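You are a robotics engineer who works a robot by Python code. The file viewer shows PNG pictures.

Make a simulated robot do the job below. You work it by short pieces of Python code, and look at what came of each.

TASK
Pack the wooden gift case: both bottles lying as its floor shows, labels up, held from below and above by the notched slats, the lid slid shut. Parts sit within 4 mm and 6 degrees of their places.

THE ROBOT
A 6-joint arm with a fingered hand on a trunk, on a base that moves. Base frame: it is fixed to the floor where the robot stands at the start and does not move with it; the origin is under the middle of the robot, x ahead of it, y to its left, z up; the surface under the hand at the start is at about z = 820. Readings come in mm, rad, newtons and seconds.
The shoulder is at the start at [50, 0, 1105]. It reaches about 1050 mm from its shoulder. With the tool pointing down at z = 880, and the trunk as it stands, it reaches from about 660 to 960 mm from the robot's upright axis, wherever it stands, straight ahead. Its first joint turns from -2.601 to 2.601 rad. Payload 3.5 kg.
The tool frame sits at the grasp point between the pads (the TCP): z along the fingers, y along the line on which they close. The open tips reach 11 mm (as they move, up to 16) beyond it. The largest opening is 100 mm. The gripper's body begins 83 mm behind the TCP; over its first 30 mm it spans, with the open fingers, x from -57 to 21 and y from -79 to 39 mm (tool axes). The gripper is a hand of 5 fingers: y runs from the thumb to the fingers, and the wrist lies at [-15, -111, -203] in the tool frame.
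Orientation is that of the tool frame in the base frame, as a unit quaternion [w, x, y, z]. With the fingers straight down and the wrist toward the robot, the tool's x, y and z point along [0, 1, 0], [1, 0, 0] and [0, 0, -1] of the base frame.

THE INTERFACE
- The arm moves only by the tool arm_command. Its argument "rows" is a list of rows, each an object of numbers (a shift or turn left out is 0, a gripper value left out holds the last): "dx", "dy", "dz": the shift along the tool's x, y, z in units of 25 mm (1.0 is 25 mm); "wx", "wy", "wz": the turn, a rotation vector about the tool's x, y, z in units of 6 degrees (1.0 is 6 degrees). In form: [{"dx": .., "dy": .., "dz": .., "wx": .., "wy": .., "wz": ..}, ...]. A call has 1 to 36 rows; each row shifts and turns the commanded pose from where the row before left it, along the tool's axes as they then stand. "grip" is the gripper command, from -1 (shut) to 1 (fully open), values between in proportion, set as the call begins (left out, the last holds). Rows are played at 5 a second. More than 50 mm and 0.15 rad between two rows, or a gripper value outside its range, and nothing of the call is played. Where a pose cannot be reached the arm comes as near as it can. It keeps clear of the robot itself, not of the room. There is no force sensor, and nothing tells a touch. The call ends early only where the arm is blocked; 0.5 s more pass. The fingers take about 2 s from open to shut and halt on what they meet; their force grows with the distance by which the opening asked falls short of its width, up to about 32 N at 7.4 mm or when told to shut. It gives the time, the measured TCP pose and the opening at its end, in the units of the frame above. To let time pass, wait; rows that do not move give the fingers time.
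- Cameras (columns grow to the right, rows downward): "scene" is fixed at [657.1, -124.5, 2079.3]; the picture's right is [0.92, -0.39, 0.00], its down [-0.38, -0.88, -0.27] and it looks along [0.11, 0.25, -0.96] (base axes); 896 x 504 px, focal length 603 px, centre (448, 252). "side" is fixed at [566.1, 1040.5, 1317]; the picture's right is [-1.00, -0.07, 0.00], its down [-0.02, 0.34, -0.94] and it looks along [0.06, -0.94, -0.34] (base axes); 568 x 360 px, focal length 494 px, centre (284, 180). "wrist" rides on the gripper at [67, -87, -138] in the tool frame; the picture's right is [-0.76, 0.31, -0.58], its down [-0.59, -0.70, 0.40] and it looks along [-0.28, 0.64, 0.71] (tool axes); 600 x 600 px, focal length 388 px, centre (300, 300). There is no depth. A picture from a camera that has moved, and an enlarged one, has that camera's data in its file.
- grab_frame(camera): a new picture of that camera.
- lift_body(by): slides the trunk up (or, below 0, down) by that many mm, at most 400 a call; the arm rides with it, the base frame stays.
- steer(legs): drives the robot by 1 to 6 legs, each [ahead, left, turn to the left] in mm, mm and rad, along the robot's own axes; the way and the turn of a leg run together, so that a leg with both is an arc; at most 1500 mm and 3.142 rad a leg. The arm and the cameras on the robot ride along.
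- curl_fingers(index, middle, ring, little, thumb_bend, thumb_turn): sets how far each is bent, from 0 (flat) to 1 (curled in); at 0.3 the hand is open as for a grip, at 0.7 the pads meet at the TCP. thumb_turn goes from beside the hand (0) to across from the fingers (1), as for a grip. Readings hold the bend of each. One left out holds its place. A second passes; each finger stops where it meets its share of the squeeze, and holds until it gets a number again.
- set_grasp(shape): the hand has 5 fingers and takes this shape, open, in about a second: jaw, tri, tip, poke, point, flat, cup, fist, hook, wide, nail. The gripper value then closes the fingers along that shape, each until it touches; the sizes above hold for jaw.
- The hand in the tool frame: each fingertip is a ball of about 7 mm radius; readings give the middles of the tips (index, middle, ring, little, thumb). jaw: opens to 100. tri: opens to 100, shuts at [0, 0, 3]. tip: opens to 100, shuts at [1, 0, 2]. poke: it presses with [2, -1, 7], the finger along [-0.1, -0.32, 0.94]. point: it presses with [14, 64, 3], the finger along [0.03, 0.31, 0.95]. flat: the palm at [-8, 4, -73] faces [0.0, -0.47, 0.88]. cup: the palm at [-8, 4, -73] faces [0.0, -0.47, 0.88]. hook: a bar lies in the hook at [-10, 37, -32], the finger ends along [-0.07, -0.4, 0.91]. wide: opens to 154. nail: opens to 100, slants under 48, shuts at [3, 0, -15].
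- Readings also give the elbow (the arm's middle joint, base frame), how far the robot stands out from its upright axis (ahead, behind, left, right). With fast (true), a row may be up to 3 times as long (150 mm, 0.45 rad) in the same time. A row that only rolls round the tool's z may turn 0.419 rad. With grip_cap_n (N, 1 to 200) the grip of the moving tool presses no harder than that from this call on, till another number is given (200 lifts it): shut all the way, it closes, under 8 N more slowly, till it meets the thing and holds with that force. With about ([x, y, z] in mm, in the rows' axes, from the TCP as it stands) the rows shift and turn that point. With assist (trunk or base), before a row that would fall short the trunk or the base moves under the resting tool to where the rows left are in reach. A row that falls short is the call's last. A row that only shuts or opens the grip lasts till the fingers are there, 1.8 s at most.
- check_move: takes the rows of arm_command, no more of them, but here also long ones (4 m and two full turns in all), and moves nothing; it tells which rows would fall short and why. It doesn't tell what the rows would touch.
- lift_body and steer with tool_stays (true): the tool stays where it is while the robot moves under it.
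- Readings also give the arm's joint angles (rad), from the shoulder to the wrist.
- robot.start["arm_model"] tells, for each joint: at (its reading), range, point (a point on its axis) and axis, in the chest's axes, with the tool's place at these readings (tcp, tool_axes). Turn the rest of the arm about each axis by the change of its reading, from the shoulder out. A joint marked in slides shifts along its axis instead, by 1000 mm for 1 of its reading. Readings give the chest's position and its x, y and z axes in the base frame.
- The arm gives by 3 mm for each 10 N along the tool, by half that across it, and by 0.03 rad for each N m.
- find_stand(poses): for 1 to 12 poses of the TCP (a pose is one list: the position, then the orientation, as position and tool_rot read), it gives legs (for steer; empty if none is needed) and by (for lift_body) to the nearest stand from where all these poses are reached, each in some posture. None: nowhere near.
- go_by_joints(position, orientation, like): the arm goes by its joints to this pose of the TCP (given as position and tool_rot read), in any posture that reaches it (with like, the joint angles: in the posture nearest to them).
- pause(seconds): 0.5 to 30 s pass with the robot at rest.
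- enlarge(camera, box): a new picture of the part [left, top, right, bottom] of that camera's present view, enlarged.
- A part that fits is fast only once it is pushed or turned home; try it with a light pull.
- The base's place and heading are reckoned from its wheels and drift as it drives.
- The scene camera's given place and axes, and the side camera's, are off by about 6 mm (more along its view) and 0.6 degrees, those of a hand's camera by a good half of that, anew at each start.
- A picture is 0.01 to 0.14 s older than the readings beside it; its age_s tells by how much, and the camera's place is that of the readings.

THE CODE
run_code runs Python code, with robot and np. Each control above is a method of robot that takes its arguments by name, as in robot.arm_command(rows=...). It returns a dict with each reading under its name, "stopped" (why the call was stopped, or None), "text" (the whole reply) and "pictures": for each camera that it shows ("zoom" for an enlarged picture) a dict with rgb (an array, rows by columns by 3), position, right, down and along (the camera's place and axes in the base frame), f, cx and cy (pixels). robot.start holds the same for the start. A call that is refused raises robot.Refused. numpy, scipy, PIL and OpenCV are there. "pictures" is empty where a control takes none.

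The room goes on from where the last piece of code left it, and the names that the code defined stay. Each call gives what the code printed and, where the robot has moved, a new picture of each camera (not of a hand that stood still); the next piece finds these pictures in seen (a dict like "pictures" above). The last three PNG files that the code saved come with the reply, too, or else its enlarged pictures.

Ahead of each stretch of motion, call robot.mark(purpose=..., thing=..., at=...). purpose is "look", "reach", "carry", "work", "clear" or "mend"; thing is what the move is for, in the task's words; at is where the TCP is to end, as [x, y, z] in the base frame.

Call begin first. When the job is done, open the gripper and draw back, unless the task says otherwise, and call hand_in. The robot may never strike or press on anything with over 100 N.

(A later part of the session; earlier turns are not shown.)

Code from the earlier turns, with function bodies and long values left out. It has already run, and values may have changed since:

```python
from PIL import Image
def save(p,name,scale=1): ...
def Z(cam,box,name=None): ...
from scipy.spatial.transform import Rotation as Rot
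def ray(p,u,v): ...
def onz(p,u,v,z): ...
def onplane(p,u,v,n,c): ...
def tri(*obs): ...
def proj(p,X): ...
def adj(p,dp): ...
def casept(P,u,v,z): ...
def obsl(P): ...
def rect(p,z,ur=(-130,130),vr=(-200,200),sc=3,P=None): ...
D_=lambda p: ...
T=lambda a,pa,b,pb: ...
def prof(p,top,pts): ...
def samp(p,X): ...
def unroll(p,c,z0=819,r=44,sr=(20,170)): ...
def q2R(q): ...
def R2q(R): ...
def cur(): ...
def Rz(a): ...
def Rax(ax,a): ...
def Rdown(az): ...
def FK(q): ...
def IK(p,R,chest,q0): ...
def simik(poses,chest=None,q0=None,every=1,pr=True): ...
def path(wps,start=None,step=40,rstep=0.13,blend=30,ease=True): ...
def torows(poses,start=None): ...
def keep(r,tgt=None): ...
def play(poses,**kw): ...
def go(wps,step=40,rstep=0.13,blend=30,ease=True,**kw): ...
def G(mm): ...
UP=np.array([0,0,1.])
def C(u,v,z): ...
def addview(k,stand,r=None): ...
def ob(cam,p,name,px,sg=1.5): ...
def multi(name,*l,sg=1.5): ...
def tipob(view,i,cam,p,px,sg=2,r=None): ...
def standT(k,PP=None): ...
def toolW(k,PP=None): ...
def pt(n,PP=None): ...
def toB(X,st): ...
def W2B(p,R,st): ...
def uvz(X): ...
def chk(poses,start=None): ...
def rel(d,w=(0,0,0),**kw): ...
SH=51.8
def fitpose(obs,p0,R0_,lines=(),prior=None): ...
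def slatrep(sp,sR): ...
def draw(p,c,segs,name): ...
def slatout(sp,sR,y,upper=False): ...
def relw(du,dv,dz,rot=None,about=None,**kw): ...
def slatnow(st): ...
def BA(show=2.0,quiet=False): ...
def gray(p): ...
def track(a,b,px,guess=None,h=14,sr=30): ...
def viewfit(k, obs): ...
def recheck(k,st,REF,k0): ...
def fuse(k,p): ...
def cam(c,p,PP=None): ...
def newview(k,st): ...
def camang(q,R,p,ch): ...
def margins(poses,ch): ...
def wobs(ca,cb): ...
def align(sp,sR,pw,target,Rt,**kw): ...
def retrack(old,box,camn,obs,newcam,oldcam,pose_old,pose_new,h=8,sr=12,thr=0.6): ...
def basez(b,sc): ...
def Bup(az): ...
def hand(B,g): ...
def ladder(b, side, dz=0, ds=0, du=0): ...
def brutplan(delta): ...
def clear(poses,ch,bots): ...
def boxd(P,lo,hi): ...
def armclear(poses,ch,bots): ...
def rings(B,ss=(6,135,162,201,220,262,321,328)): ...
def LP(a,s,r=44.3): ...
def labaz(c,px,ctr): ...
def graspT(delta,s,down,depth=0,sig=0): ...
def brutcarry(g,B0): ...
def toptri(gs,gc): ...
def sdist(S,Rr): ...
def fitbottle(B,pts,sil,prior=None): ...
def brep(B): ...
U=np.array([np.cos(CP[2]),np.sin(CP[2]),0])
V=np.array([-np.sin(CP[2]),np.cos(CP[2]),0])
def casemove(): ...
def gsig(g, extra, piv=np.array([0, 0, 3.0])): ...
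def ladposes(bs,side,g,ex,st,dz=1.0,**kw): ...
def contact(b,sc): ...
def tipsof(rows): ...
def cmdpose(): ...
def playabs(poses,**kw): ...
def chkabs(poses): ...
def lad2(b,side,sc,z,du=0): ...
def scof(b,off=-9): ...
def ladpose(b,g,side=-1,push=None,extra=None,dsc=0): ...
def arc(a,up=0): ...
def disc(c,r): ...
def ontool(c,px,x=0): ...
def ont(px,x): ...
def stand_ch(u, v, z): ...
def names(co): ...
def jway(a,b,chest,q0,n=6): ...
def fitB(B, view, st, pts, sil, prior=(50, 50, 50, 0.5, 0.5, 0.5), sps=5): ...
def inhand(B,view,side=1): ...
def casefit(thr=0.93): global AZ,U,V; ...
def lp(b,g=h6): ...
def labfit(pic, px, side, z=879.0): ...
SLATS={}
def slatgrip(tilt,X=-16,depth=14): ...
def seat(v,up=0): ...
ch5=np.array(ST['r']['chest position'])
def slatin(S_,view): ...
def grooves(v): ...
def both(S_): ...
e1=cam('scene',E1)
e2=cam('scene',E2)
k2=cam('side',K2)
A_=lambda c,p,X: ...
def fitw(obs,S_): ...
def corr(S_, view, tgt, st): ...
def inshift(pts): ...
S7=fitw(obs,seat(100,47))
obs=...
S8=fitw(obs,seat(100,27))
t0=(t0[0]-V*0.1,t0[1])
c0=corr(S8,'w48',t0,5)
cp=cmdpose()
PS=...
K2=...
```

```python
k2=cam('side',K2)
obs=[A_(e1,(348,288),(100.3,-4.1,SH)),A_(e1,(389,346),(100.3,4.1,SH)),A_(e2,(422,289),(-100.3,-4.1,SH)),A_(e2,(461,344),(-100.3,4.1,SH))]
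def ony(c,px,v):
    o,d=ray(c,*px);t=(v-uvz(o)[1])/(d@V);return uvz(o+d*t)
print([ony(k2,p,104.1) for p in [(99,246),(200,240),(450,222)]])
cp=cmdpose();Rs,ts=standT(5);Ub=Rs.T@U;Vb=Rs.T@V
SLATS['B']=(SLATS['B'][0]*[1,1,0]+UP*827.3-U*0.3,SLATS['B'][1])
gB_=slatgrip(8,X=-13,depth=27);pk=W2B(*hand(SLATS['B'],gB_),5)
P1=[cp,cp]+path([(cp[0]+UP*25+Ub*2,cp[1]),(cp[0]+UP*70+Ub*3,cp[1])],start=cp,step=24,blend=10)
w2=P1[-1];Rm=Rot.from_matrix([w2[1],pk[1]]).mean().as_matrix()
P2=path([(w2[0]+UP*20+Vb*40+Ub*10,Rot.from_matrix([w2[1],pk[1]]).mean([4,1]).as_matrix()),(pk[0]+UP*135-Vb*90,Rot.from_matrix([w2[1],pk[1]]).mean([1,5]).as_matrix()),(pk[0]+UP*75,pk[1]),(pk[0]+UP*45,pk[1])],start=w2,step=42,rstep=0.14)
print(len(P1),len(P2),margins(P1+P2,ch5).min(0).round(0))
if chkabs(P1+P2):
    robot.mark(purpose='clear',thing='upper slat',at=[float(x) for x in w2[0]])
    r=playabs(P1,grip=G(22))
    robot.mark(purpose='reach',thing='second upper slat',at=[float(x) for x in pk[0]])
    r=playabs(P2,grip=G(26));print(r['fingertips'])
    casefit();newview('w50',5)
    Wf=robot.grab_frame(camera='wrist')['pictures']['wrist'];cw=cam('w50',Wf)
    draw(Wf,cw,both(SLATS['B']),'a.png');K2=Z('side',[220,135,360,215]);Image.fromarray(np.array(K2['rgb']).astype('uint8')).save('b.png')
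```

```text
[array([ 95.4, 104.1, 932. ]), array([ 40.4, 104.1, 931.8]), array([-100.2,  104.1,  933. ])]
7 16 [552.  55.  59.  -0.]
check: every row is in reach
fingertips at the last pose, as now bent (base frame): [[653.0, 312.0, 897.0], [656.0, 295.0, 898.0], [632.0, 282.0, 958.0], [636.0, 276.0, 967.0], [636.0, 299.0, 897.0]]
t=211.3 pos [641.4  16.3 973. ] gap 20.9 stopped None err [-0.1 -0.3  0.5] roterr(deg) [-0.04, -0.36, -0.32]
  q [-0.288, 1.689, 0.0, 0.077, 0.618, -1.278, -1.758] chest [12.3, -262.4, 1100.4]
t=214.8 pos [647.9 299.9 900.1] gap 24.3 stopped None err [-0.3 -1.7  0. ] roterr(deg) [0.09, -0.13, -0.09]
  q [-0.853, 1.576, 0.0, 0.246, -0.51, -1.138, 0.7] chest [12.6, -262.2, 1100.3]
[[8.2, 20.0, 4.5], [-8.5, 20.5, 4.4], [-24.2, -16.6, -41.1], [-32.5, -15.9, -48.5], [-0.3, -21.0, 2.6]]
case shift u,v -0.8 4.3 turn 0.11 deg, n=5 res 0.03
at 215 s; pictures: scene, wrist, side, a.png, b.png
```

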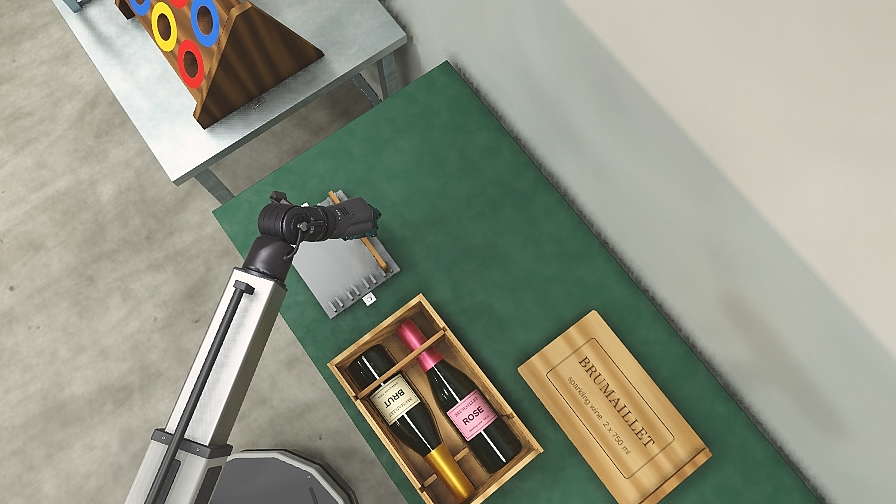

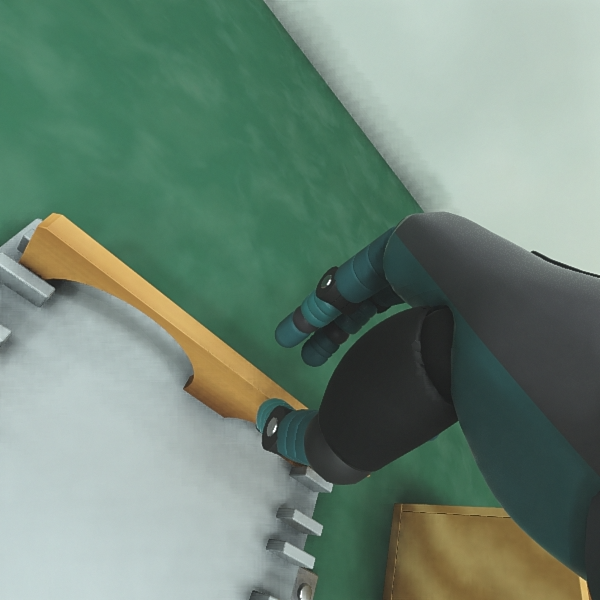

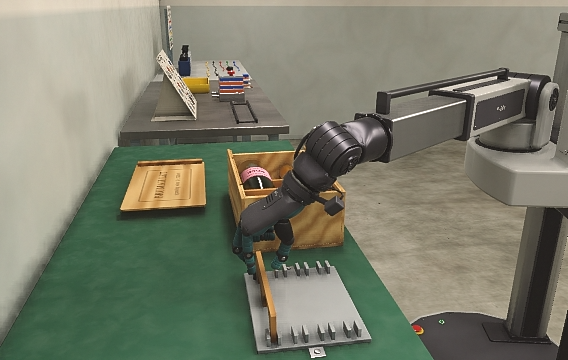

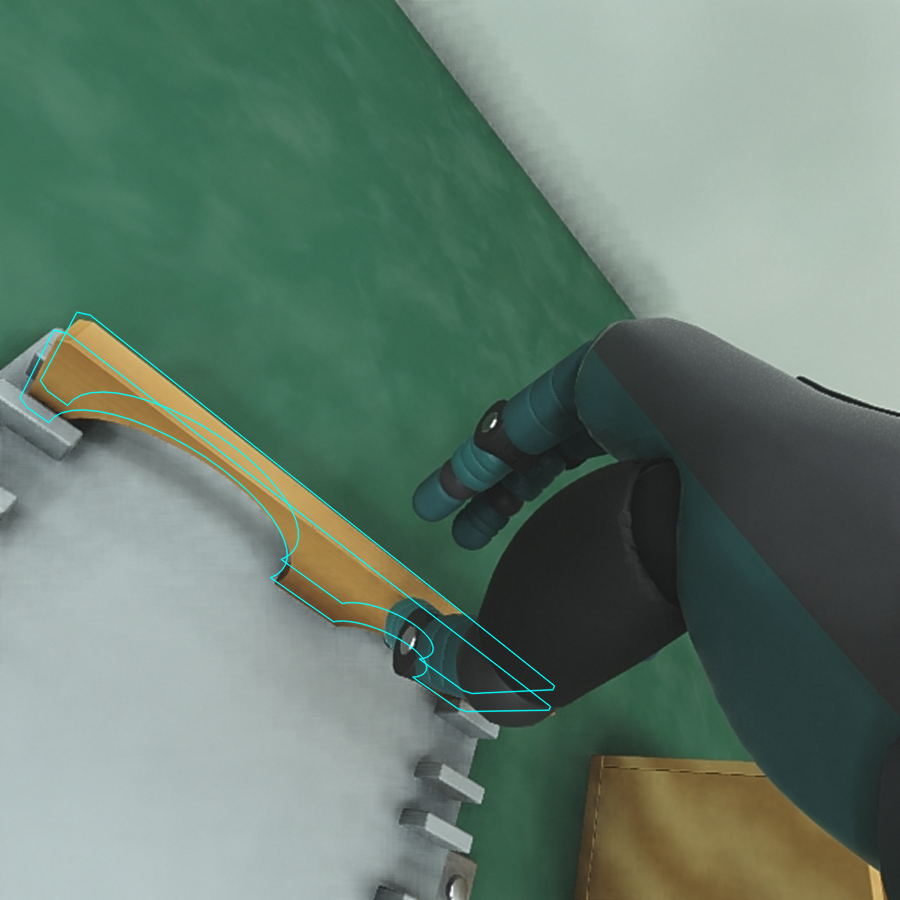

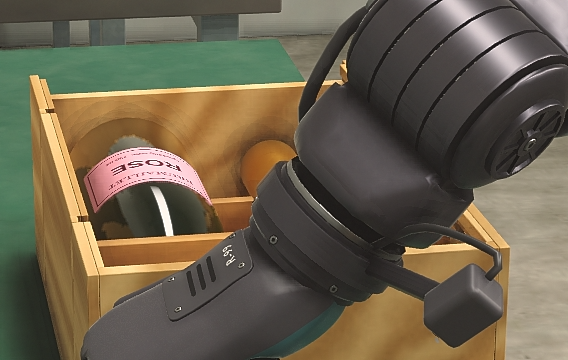

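```python
cp=cmdpose()
tg=(pk[0]-UP*0.7+pk[1][:,1]*1.0-pk[1][:,0]*1.0,pk[1])
PS=path([tg],start=cp,step=16)
if chkabs(PS):
    r=playabs(PS)
    r=keep(robot.arm_command(rows=[{}],grip=-1,grip_cap_n=13));print(r['fingertips'],r['bend'])
    robot.mark(purpose='carry',thing='second upper slat',at=[float(x) for x in hand(seat(-100),gB_)[0]])
    r=playabs([tg]+[(tg[0]+UP*h,tg[1]) for h in (2,6,10,12)]);print(r['fingertips'],r['bend'])
    newview('w51',5)
    K2=Z('side',[228,233,328,353]);K3=Z('wrist',[30,100,430,500])
```

```text
check: every row is in reach
fingertips at the last pose, as now bent (base frame): [[667.0, 313.0, 849.0], [671.0, 296.0, 851.0], [637.0, 279.0, 898.0], [640.0, 272.0, 907.0], [629.0, 296.0, 851.0]]
t=216.2 pos [650.3 301.3 853.7] gap 24.3 stopped None err [ 0.9  0.5 -0.8] roterr(deg) [0.17, -0.05, -0.18]
  q [-0.853, 1.511, 0.0, 0.248, -0.525, -1.08, 0.733] chest [12.6, -262.2, 1100.3]
t=218.1 pos [649.8 301.4 853.7] gap 8.0 stopped None
  q [-0.853, 1.511, 0.0, 0.248, -0.524, -1.08, 0.733] chest [12.5, -262.2, 1100.3]
[[8.5, 9.2, 1.8], [-8.1, 8.3, 3.2], [-22.5, -19.0, -48.1], [-31.0, -17.4, -58.3], [-0.3, -10.0, 3.3]] [0.7, 0.69, 0.98, 1.0, 0.68, 1.0]
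t=219.6 pos [648.6 299.8 865.8] gap 7.9 stopped None err [-0.8 -1.  -0.7] roterr(deg) [0.17, -0.05, -0.18]
  q [-0.853, 1.529, 0.0, 0.248, -0.52, -1.096, 0.723] chest [12.6, -262.2, 1100.3]
[[8.5, 9.2, 1.8], [-8.1, 8.3, 3.2], [-23.2, -21.0, -53.4], [-32.6, -16.6, -62.8], [-0.5, -10.1, 2.8]] [0.7, 0.68, 1.0, 1.0, 0.69, 1.0]
at 220 s; pictures: scene, wrist, side, 897_zoom.png, 898_zoom.png
```

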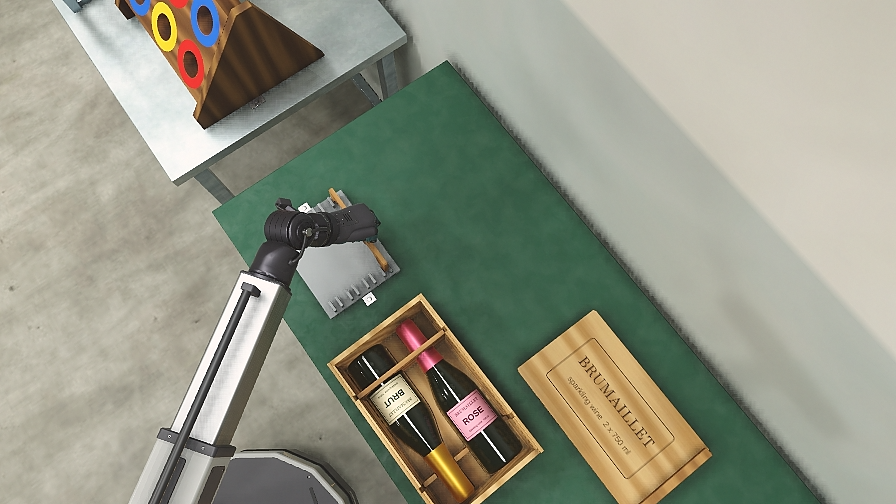

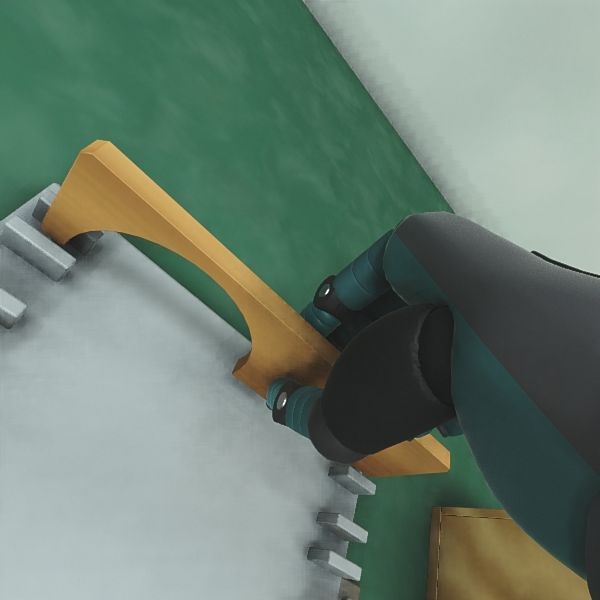

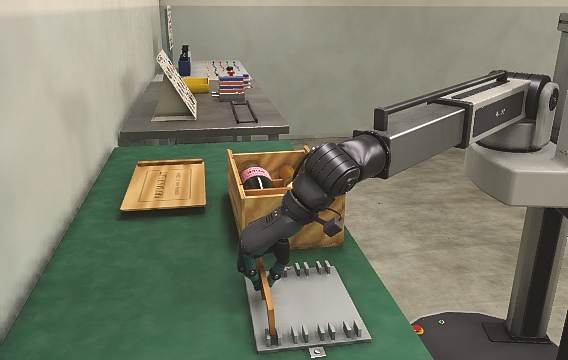

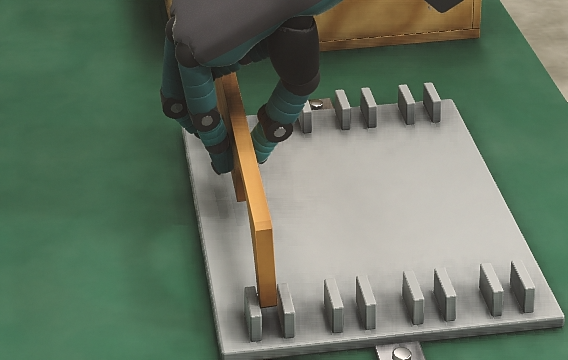

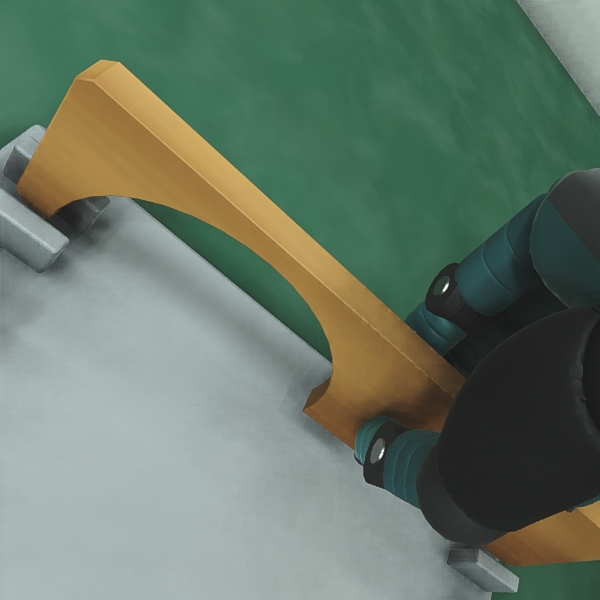

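```python
k3=cam('w51',K3);k2=cam('side',K2);Wf=robot.grab_frame(camera='wrist')['pictures']['wrist'];cw=cam('w51',Wf)
obs=[A_(k3,(91,82),(100.3,4.1,SH)),A_(k3,(118,62),(100.3,-4.1,SH)),A_(k3,(75,79),(103.3,4.1,48.8)),A_(k3,(101,60),(103.3,-4.1,48.8)),A_(k3,(303,410),(4.75,4.1,0)),A_(k3,(311,392),(4.75,-4.1,0)),A_(k3,(17,188),(103.3,4.1,3)),A_(cw,(449,470),(-100.3,4.1,SH)),A_(cw,(450,453),(-100.3,-4.1,SH)),
A_(k2,(255,231),(103.3,-4.1,48.8)),A_(k2,(272,230),(103.3,4.1,48.8)),A_(k2,(260,306),(100.3,-4.1,0)),A_(k2,(277,305),(100.3,4.1,0))]
S1=fitw(obs,(SLATS['B'][0]+UP*12,SLATS['B'][1]));gB1=slatin(S1,'w51');print(np.round(gB1[1],3).tolist())
cp=cmdpose();hov=W2B(*hand(seat(-100,78),gB1),5)
wps=[(cp[0]+UP*30,cp[1]),(cp[0]+UP*135-Vb*25-Ub*5,Rz(-6)@cp[1]),(hov[0]+UP*20+Vb*35+Ub*8,Rz(8)@hov[1]),hov]
PS=path(wps,start=cp,step=38,rstep=0.12)
print(len(PS),margins(PS,ch5).min(0).round(0),margins(PS,ch5).max(0).round(0))
for p,R in PS[:8:2]:
    Sx=(p-R@gB1[1].T@gB1[0],R@gB1[1].T);E=np.array([uvz(Rs@(Sx[0]+Sx[1]@[x,0,0])+ts) for x in(-103,103)]);print(E.round(0).tolist())
if chkabs(PS):
    r=playabs(PS);print(r['fingertips'])
    newview('w52',5)
    E1=Z('scene',[402,474,438,504]);E2=Z('scene',[496,401,532,431]);K2=Z('side',[215,110,335,200])
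```

```text
res mm [ 0.6 -0.4  0.   0.5  0.1 -0.3 -0.   0.4 -0.6  0.   0.  -0.7  0.4 -0.3  0.4 -0.3 -0.1  0.4  0.7  0.1  0.3 -0.4  0.5  1.  -0.   0.4]
tcp in slat [-11.9   0.4  25.2] lean(deg about length) 3.0 pitch -1.0
[[0.993, 0.007, -0.118], [0.0, -0.999, -0.053], [-0.118, 0.053, -0.992]]
18 [618.  64. 121.  -1.] [728. 103. 127.   9.]
[[90.0, 283.0, 862.0], [97.0, 489.0, 858.0]]
[[82.0, 269.0, 933.0], [101.0, 474.0, 929.0]]
[[63.0, 234.0, 979.0], [107.0, 435.0, 974.0]]
[[27.0, 169.0, 979.0], [116.0, 355.0, 974.0]]
check: every row is in reach
fingertips at the last pose, as now bent (base frame): [[677.0, -191.0, 979.0], [661.0, -196.0, 980.0], [645.0, -167.0, 1037.0], [638.0, -171.0, 1047.0], [663.0, -175.0, 978.0]]
t=223.8 pos [ 667.2 -186.4  981.3] gap 7.9 stopped None err [-0. -2. -1.] roterr(deg) [0.2, 0.08, -0.08]
  q [-0.319, 1.698, 0.0, 0.14, -0.707, -1.803, 1.464] chest [11.2, -264.1, 1100.2]
[[8.5, 9.2, 1.8], [-8.1, 8.3, 3.2], [-23.2, -21.0, -53.4], [-32.6, -16.6, -62.8], [-0.5, -10.1, 2.8]]
at 224 s; pictures: scene, wrist, side, 913_zoom.png, 914_zoom.png, 915_zoom.png
```

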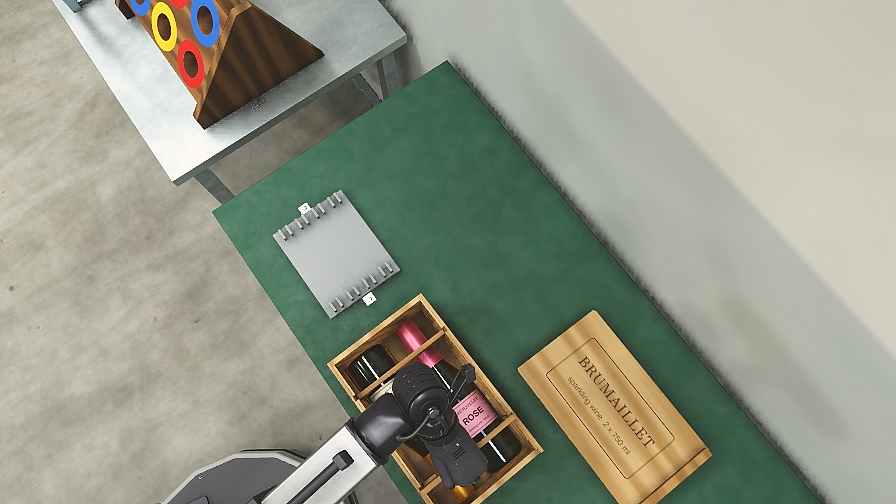

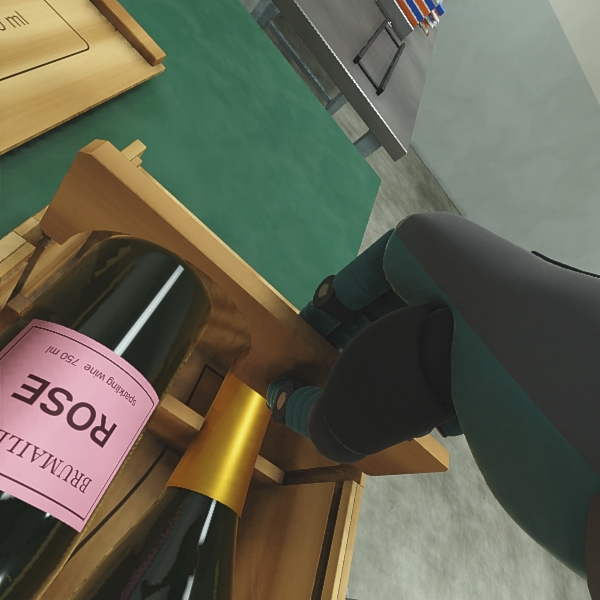

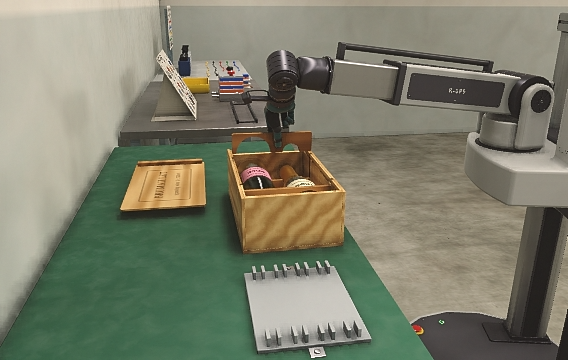

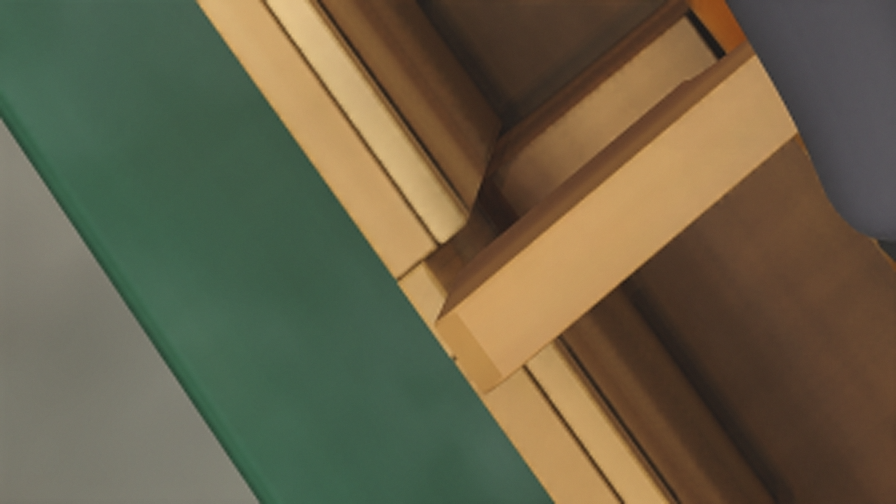

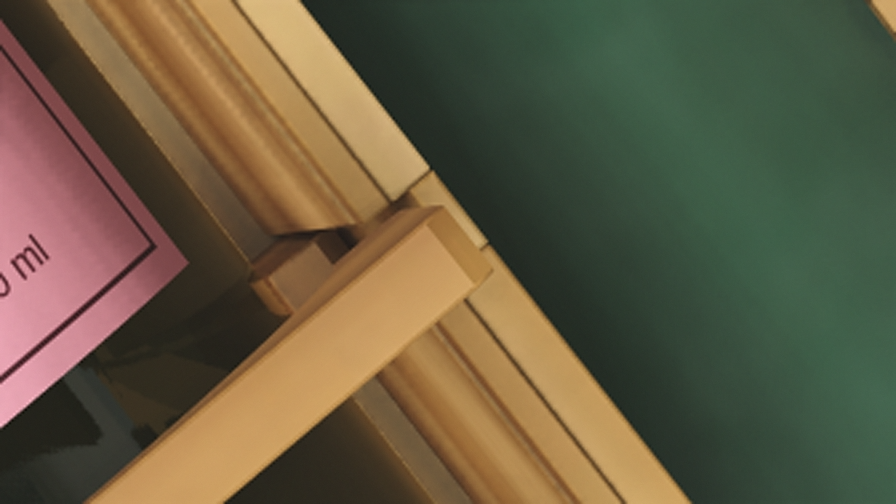

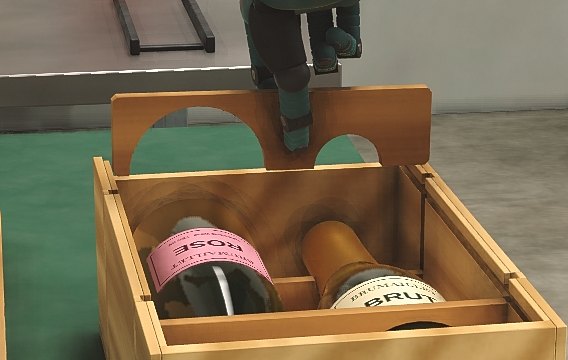

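```python
e1=cam('scene',E1);e2=cam('scene',E2);k2=cam('side',K2)
obs=[A_(e1,(437,324),(-103.3,4.1,48.8)),A_(e1,(486,393),(-103.3,-4.1,48.8)),A_(e1,(455,311),(-100.3,4.1,SH)),A_(e1,(503,381),(-100.3,-4.1,SH)),A_(e1,(449,293),(-103.3,4.1,3)),
A_(e2,(444,207),(103.3,4.1,48.8)),A_(e2,(493,269),(103.3,-4.1,48.8)),A_(e2,(426,222),(100.3,4.1,SH)),A_(e2,(475,284),(100.3,-4.1,SH)),A_(e2,(405,208),(103.3,4.1,3)),
A_(k2,(111,100),(103.3,4.1,48.8)),A_(k2,(113,171),(103.3,4.1,3)),A_(k2,(431,92),(-103.3,4.1,48.8)),A_(k2,(429,160),(-103.3,4.1,3)),A_(k2,(265,170),(4.75,4.1,0)),A_(k2,(314,168),(-26.75,4.1,0)),A_(k2,(382,166),(-71.75,4.1,0))]
S3=fitw(obs,seat(-100,78));slatrep(*S3);slatin(S3,'w52')
for c,ps in((e1,[(398,281),(454,359),(423,262),(440,246)]),(e2,[(430,170),(488,245),(410,189),(392,203)])): print([np.round(uvz(onz(c,*p,946.9)),1).tolist() for p in ps])
print('slat A top',[ony(k2,p,104.1) for p in [(160,324),(300,316),(505,303)]])
draw(E1,e1,both(S3)+grooves(-100),'a.png');draw(E2,e2,both(S3)+grooves(-100),'b.png')
L52=Z('wrist',[100,0,200,100]);L52b=Z('wrist',[0,0,200,200]);Image.fromarray(np.array(L52['rgb']).astype('uint8')).save('c.png')
```

```text
res mm [-0.1  0.3 -0.2 -0.   0.2  0.1  0.3 -0.4  1.4 -2.1  0.  -0.1  0.1 -0.2 -0.1  0.2 -0.   0.2  0.2 -0.   0.7  0.3 -0.  -0.1  0.6 -0.2 -0.  -0.1  0.7
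 -0.   0.   0.2 -0.1 -0.1]
 end -103.3 bottom uvz [-102.89, -102.34, 954.95] top [-103.91, -102.09, 1006.74]
 end 103.3 bottom uvz [103.65, -99.75, 958.99] top [102.64, -99.5, 1010.78]
tcp in slat [-12.8  -1.4  24.8] lean(deg about length) -0.3 pitch 1.1
[[-109.9, -95.0, 946.9], [-109.9, -105.2, 946.9], [-106.5, -95.1, 946.9], [-104.1, -95.0, 946.9]]
[[109.6, -94.8, 946.9], [109.6, -105.3, 946.9], [106.5, -95.1, 946.9], [103.9, -95.0, 946.9]]
slat A top [array([ 96.3, 104.1, 932.7]), array([ 18.7, 104.1, 932.2]), array([-98.6, 104.1, 932.1])]
at 224 s; pictures: a.png, b.png, c.png
```

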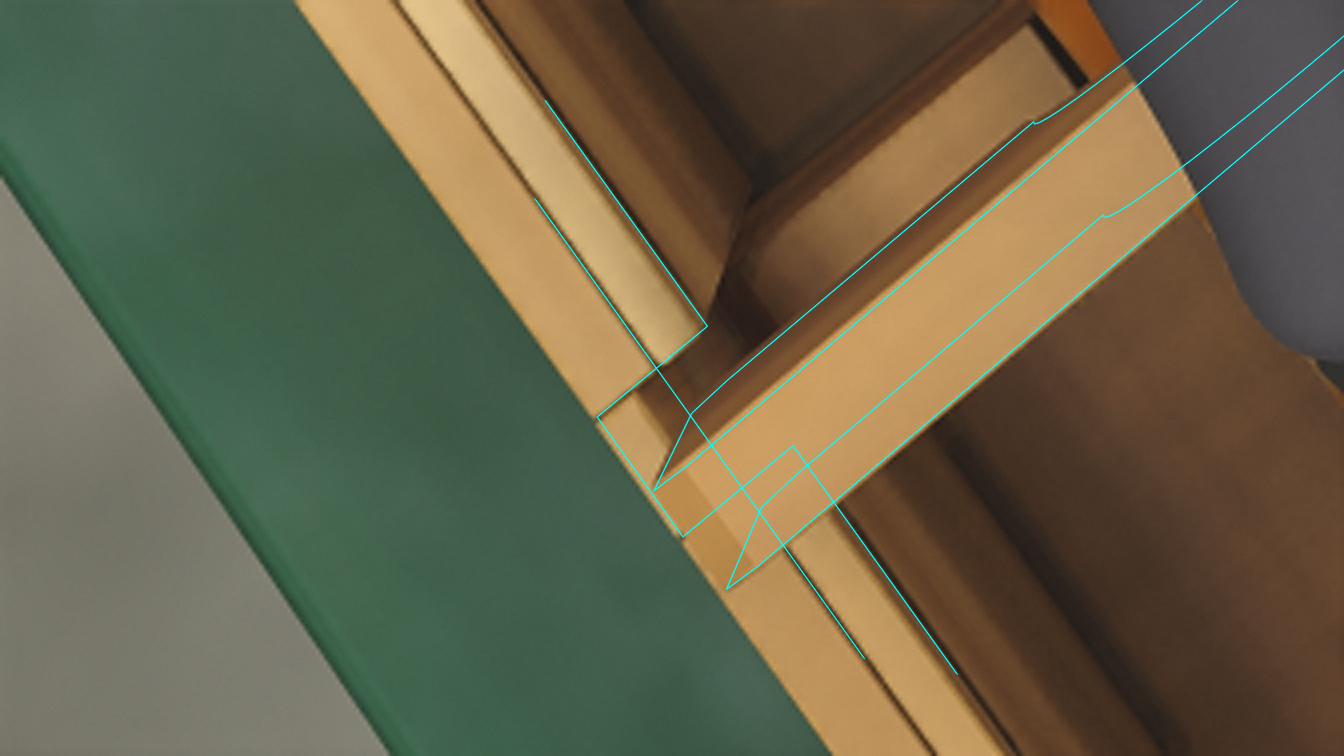

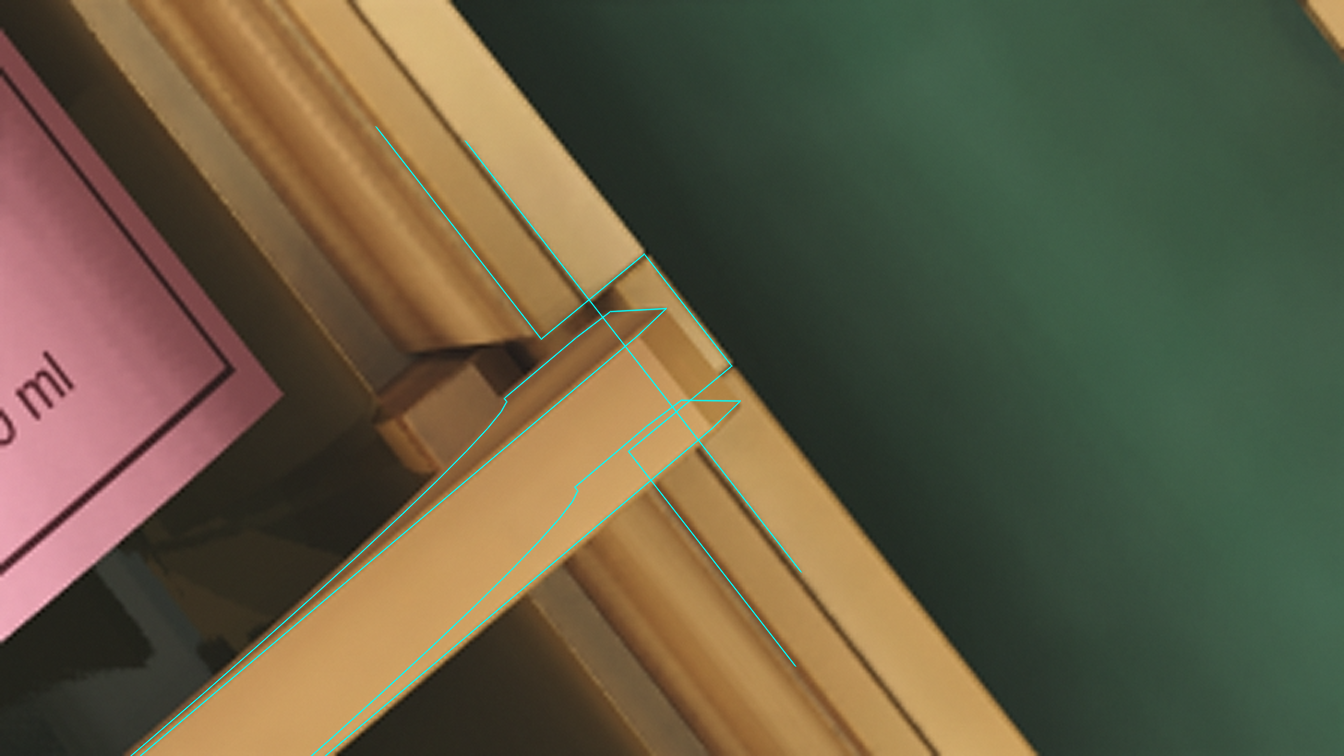

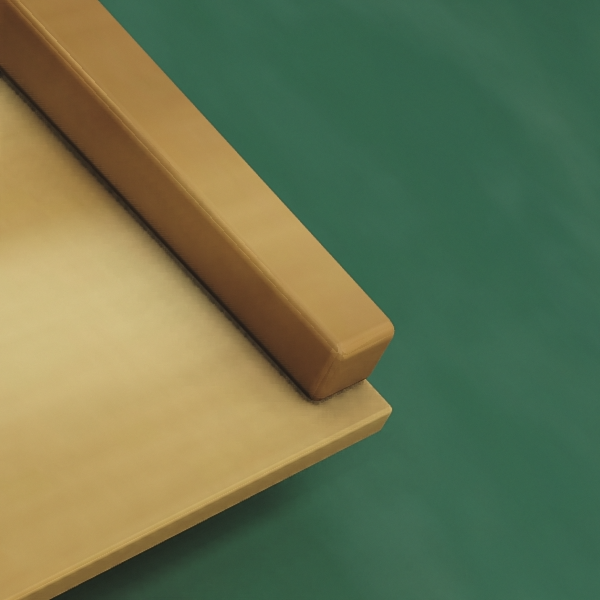

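```python
def seatB(up): 
    t=seat(-100.1,up);Rp=Rax(V,0.15) if (Rax(V,0.15)@U)[2]>0 else Rax(V,-0.15)
    return t[0]-U*0.1,Rp@t[1]
c0=corr(S3,'w52',seatB(71),5);cp=cmdpose();print(c0[0]-cp[0])
PS=[((cp[0]+c0[0])/2,Rot.from_matrix([cp[1],c0[1]]).mean().as_matrix()),c0]
r=playabs(PS);newview('w53',5)
E1=Z('scene',[402,474,438,504]);E2=Z('scene',[496,401,532,431]);K2=Z('side',[215,110,335,200])
Wref=robot.grab_frame(camera='wrist')['pictures']['wrist']
```

```text
[-0.3  0.9 -6.7]
t=224.5 pos [ 667.9 -184.1  974. ] gap 7.9 stopped None err [ 1.3 -0.3 -1. ] roterr(deg) [-0.14, 0.02, 0.05]
  q [-0.321, 1.686, 0.0, 0.143, -0.705, -1.813, 1.471] chest [11.3, -264.0, 1100.2]
at 225 s; pictures: scene, wrist, side, 930_zoom.png, 931_zoom.png, 932_zoom.png
```

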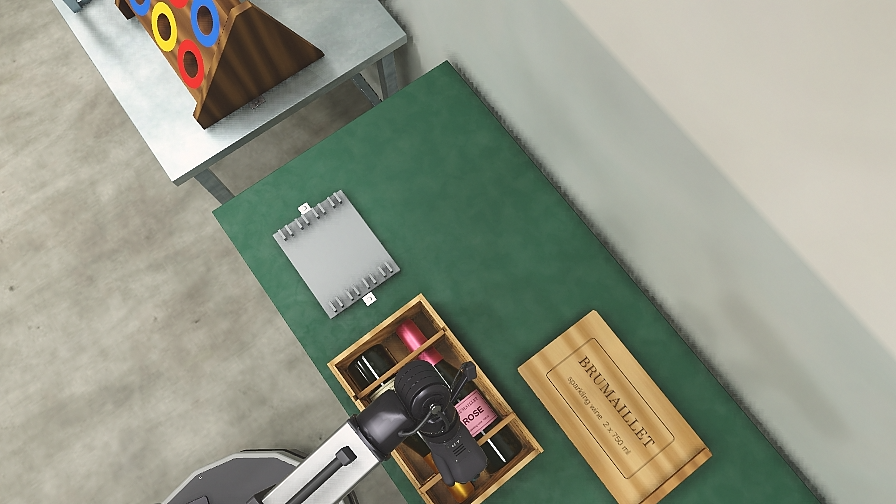

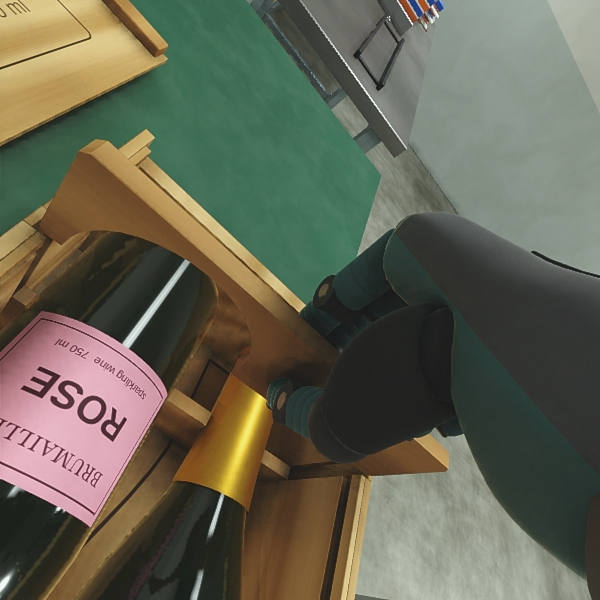

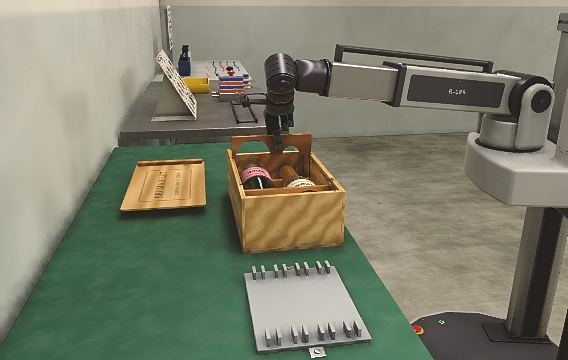

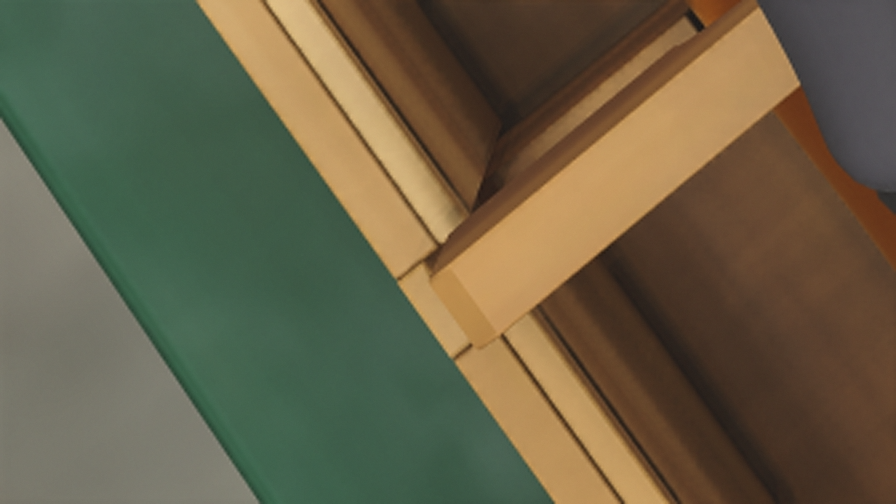

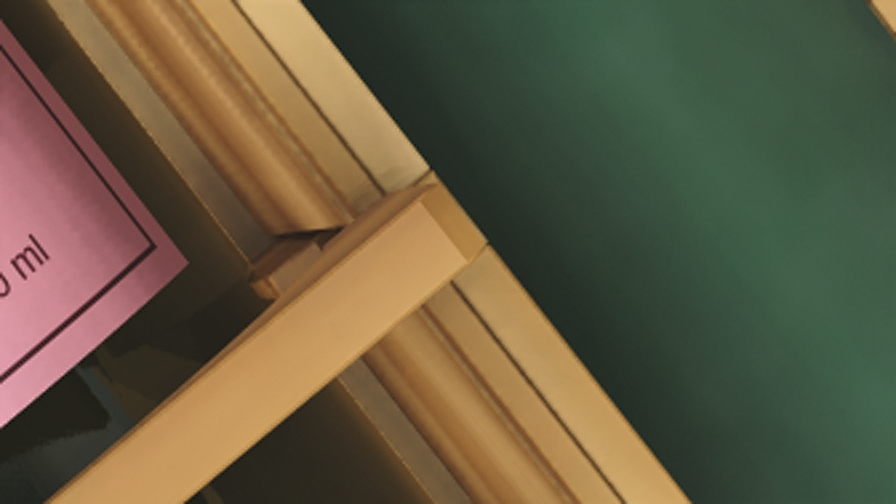

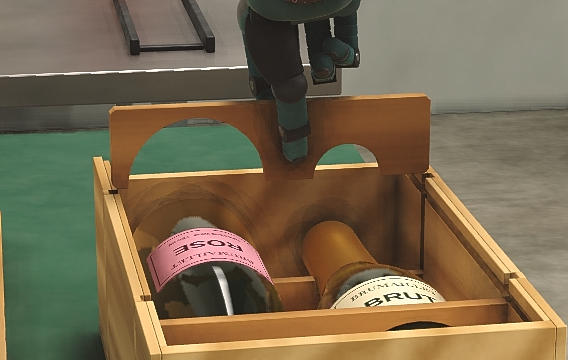

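```python
obs=[A_(e1,(430,280),(-103.3,4.1,48.8)),A_(e1,(478,349),(-103.3,-4.1,48.8)),A_(e1,(449,268),(-100.3,4.1,SH)),A_(e1,(496,337),(-100.3,-4.1,SH)),
A_(e2,(438,183),(103.3,4.1,48.8)),A_(e2,(487,244),(103.3,-4.1,48.8)),A_(e2,(420,200),(100.3,4.1,SH)),A_(e2,(469,262),(100.3,-4.1,SH)),A_(e2,(397,191),(103.3,4.1,3)),
A_(k2,(109,112),(103.3,4.1,48.8)),A_(k2,(112,184),(103.3,4.1,3)),A_(k2,(431,99),(-103.3,4.1,48.8)),A_(k2,(429,168),(-103.3,4.1,3)),A_(k2,(264,180),(4.75,4.1,0)),A_(k2,(313,178),(-26.75,4.1,0)),A_(k2,(382,175),(-71.75,4.1,0))]
S4=fitw(obs,seat(-100,71));slatrep(*S4);slatin(S4,'w53')
draw(E1,e1,both(S4)+grooves(-100),'a.png');draw(E2,e2,both(S4)+grooves(-100),'b.png')
```

```text
res mm [-0.1  0.3 -0.1 -0.1  0.2 -0.1  0.3 -0.5  0.1  0.   0.   0.1  0.   0.1 -0.   0.1 -0.1 -0.2  0.6  0.6 -0.  -0.7 -0.3  0.4 -0.2 -0.1  0.9  0.1  0.3
 -0.1 -0.3 -0.3]
 end -103.3 bottom uvz [-102.0, -98.55, 950.62] top [-102.23, -98.44, 1002.42]
 end 103.3 bottom uvz [104.6, -97.87, 951.52] top [104.37, -97.76, 1003.32]
tcp in slat [-12.4  -2.3  23.1] lean(deg about length) -0.1 pitch 0.2
at 225 s; pictures: a.png, b.png
```

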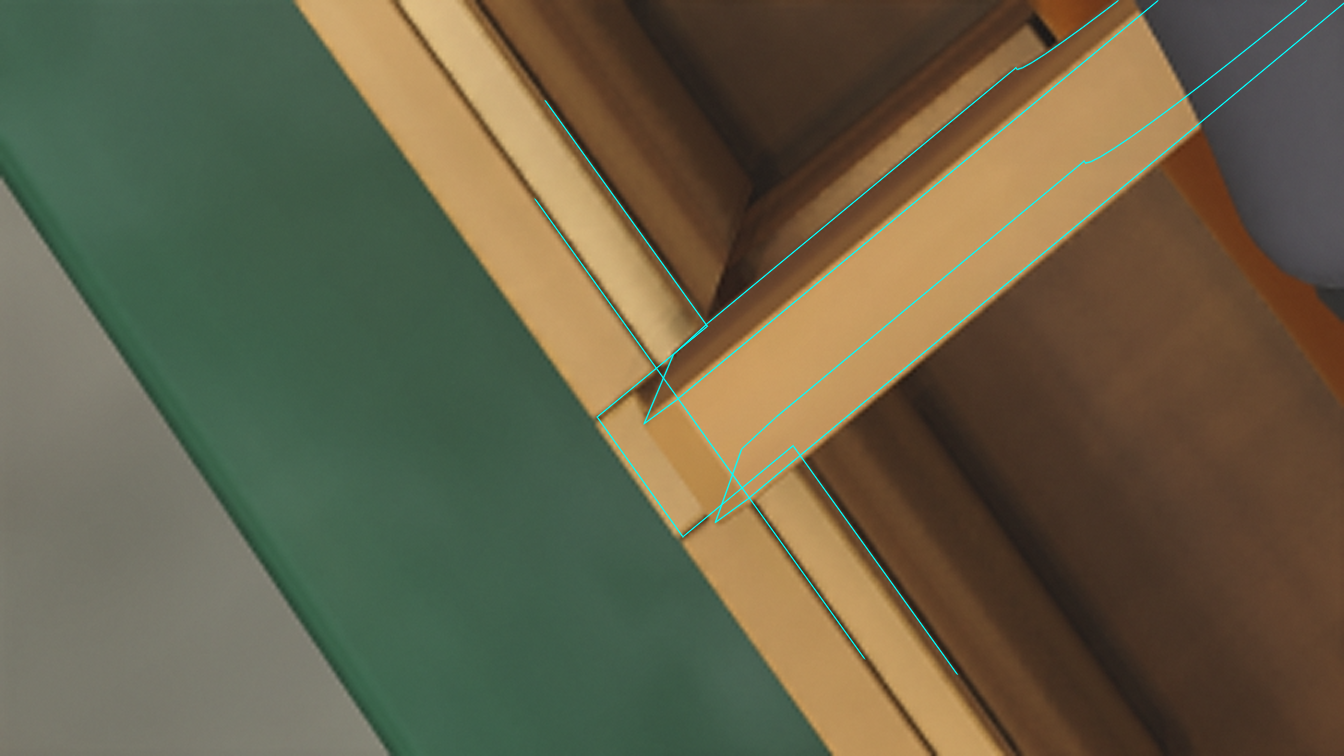

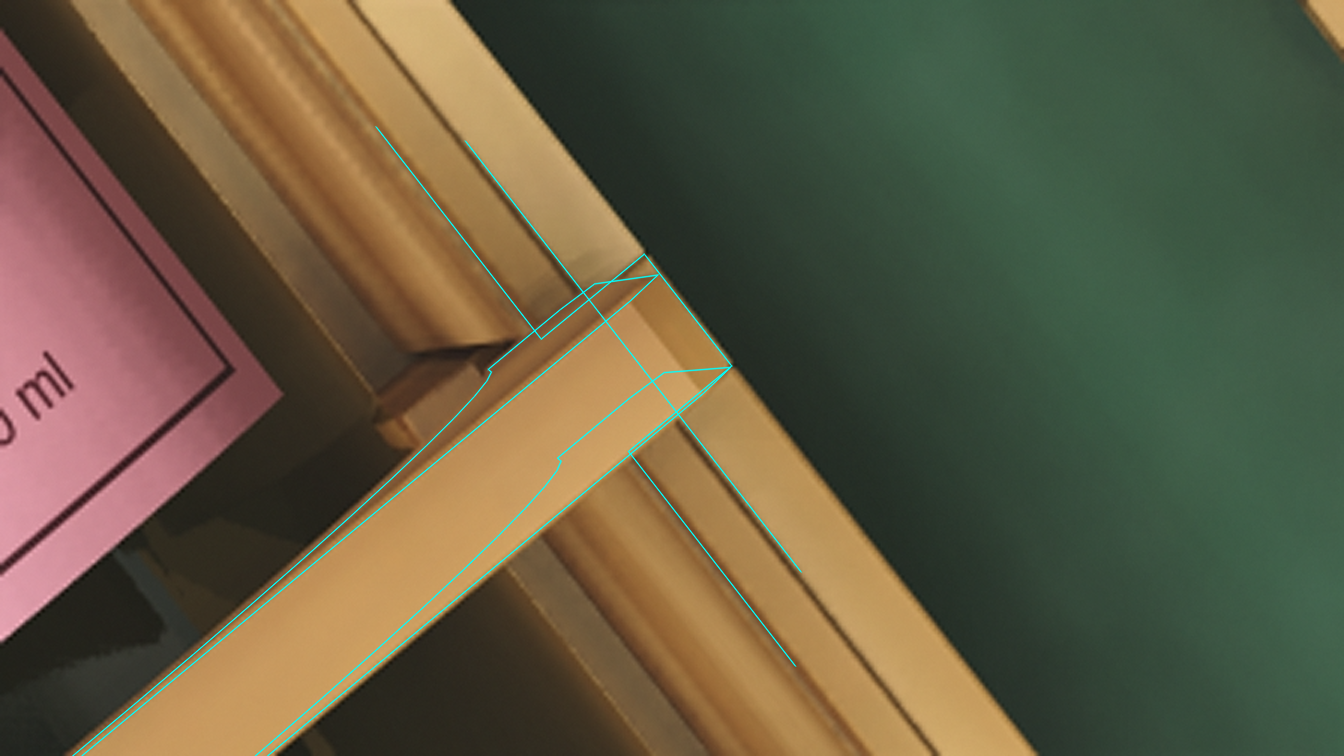

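```python
def ends(prev,Sp,dz,boxes,X=101.8):
    # track both top ends from the last pictures; returns new slat pose (same tilt), new pictures
    out=[];pics=[]
    for P,box,x in zip(prev,boxes,(-X,X)):
        N=Z('scene',box);c=cam('scene',N);W=Sp[0]+Sp[1]@[x,0,SH-1.5];p0=proj(c,W)
        q,s=track(P,N,p0,proj(c,W+UP*dz),h=24,sr=45);out.append(onz(c,*q,W[2]+dz)-W);pics.append(N)
        print(' end',x,'score %.2f'%s,'top uv',np.round(uvz(W+out[-1]),2))
    return pics
cp=cmdpose();Qz=Rz(-0.15)
PS=[(cp[0]-Ub*0.5-Vb*1.2-UP*1.0,Qz@cp[1]),(cp[0]-Ub*0.9-Vb*2.0-UP*2.5,Qz@cp[1])]
r=playabs(PS);newview('w54',5)
BX=[[402,474,438,504],[496,401,532,431]]
N1,N2=ends((E1,E2),S4,-2.5,BX);K2=Z('side',[215,110,335,200])
```

```text
t=225.5 pos [ 666.1 -185.1  971.9] gap 7.9 stopped None err [-0.4  0.5 -0.9] roterr(deg) [0.15, -0.3, 0.3]
  q [-0.319, 1.682, 0.0, 0.141, -0.703, -1.808, 1.471] chest [11.2, -264.1, 1100.2]
 end -101.8 score 0.97 top uv [-101.6  -99.6  998.4]
 end 101.8 score 0.94 top uv [ 103.  -103.8  999.3]
at 226 s; pictures: scene, wrist, side, 943_zoom.png, 944_zoom.png, 945_zoom.png
```

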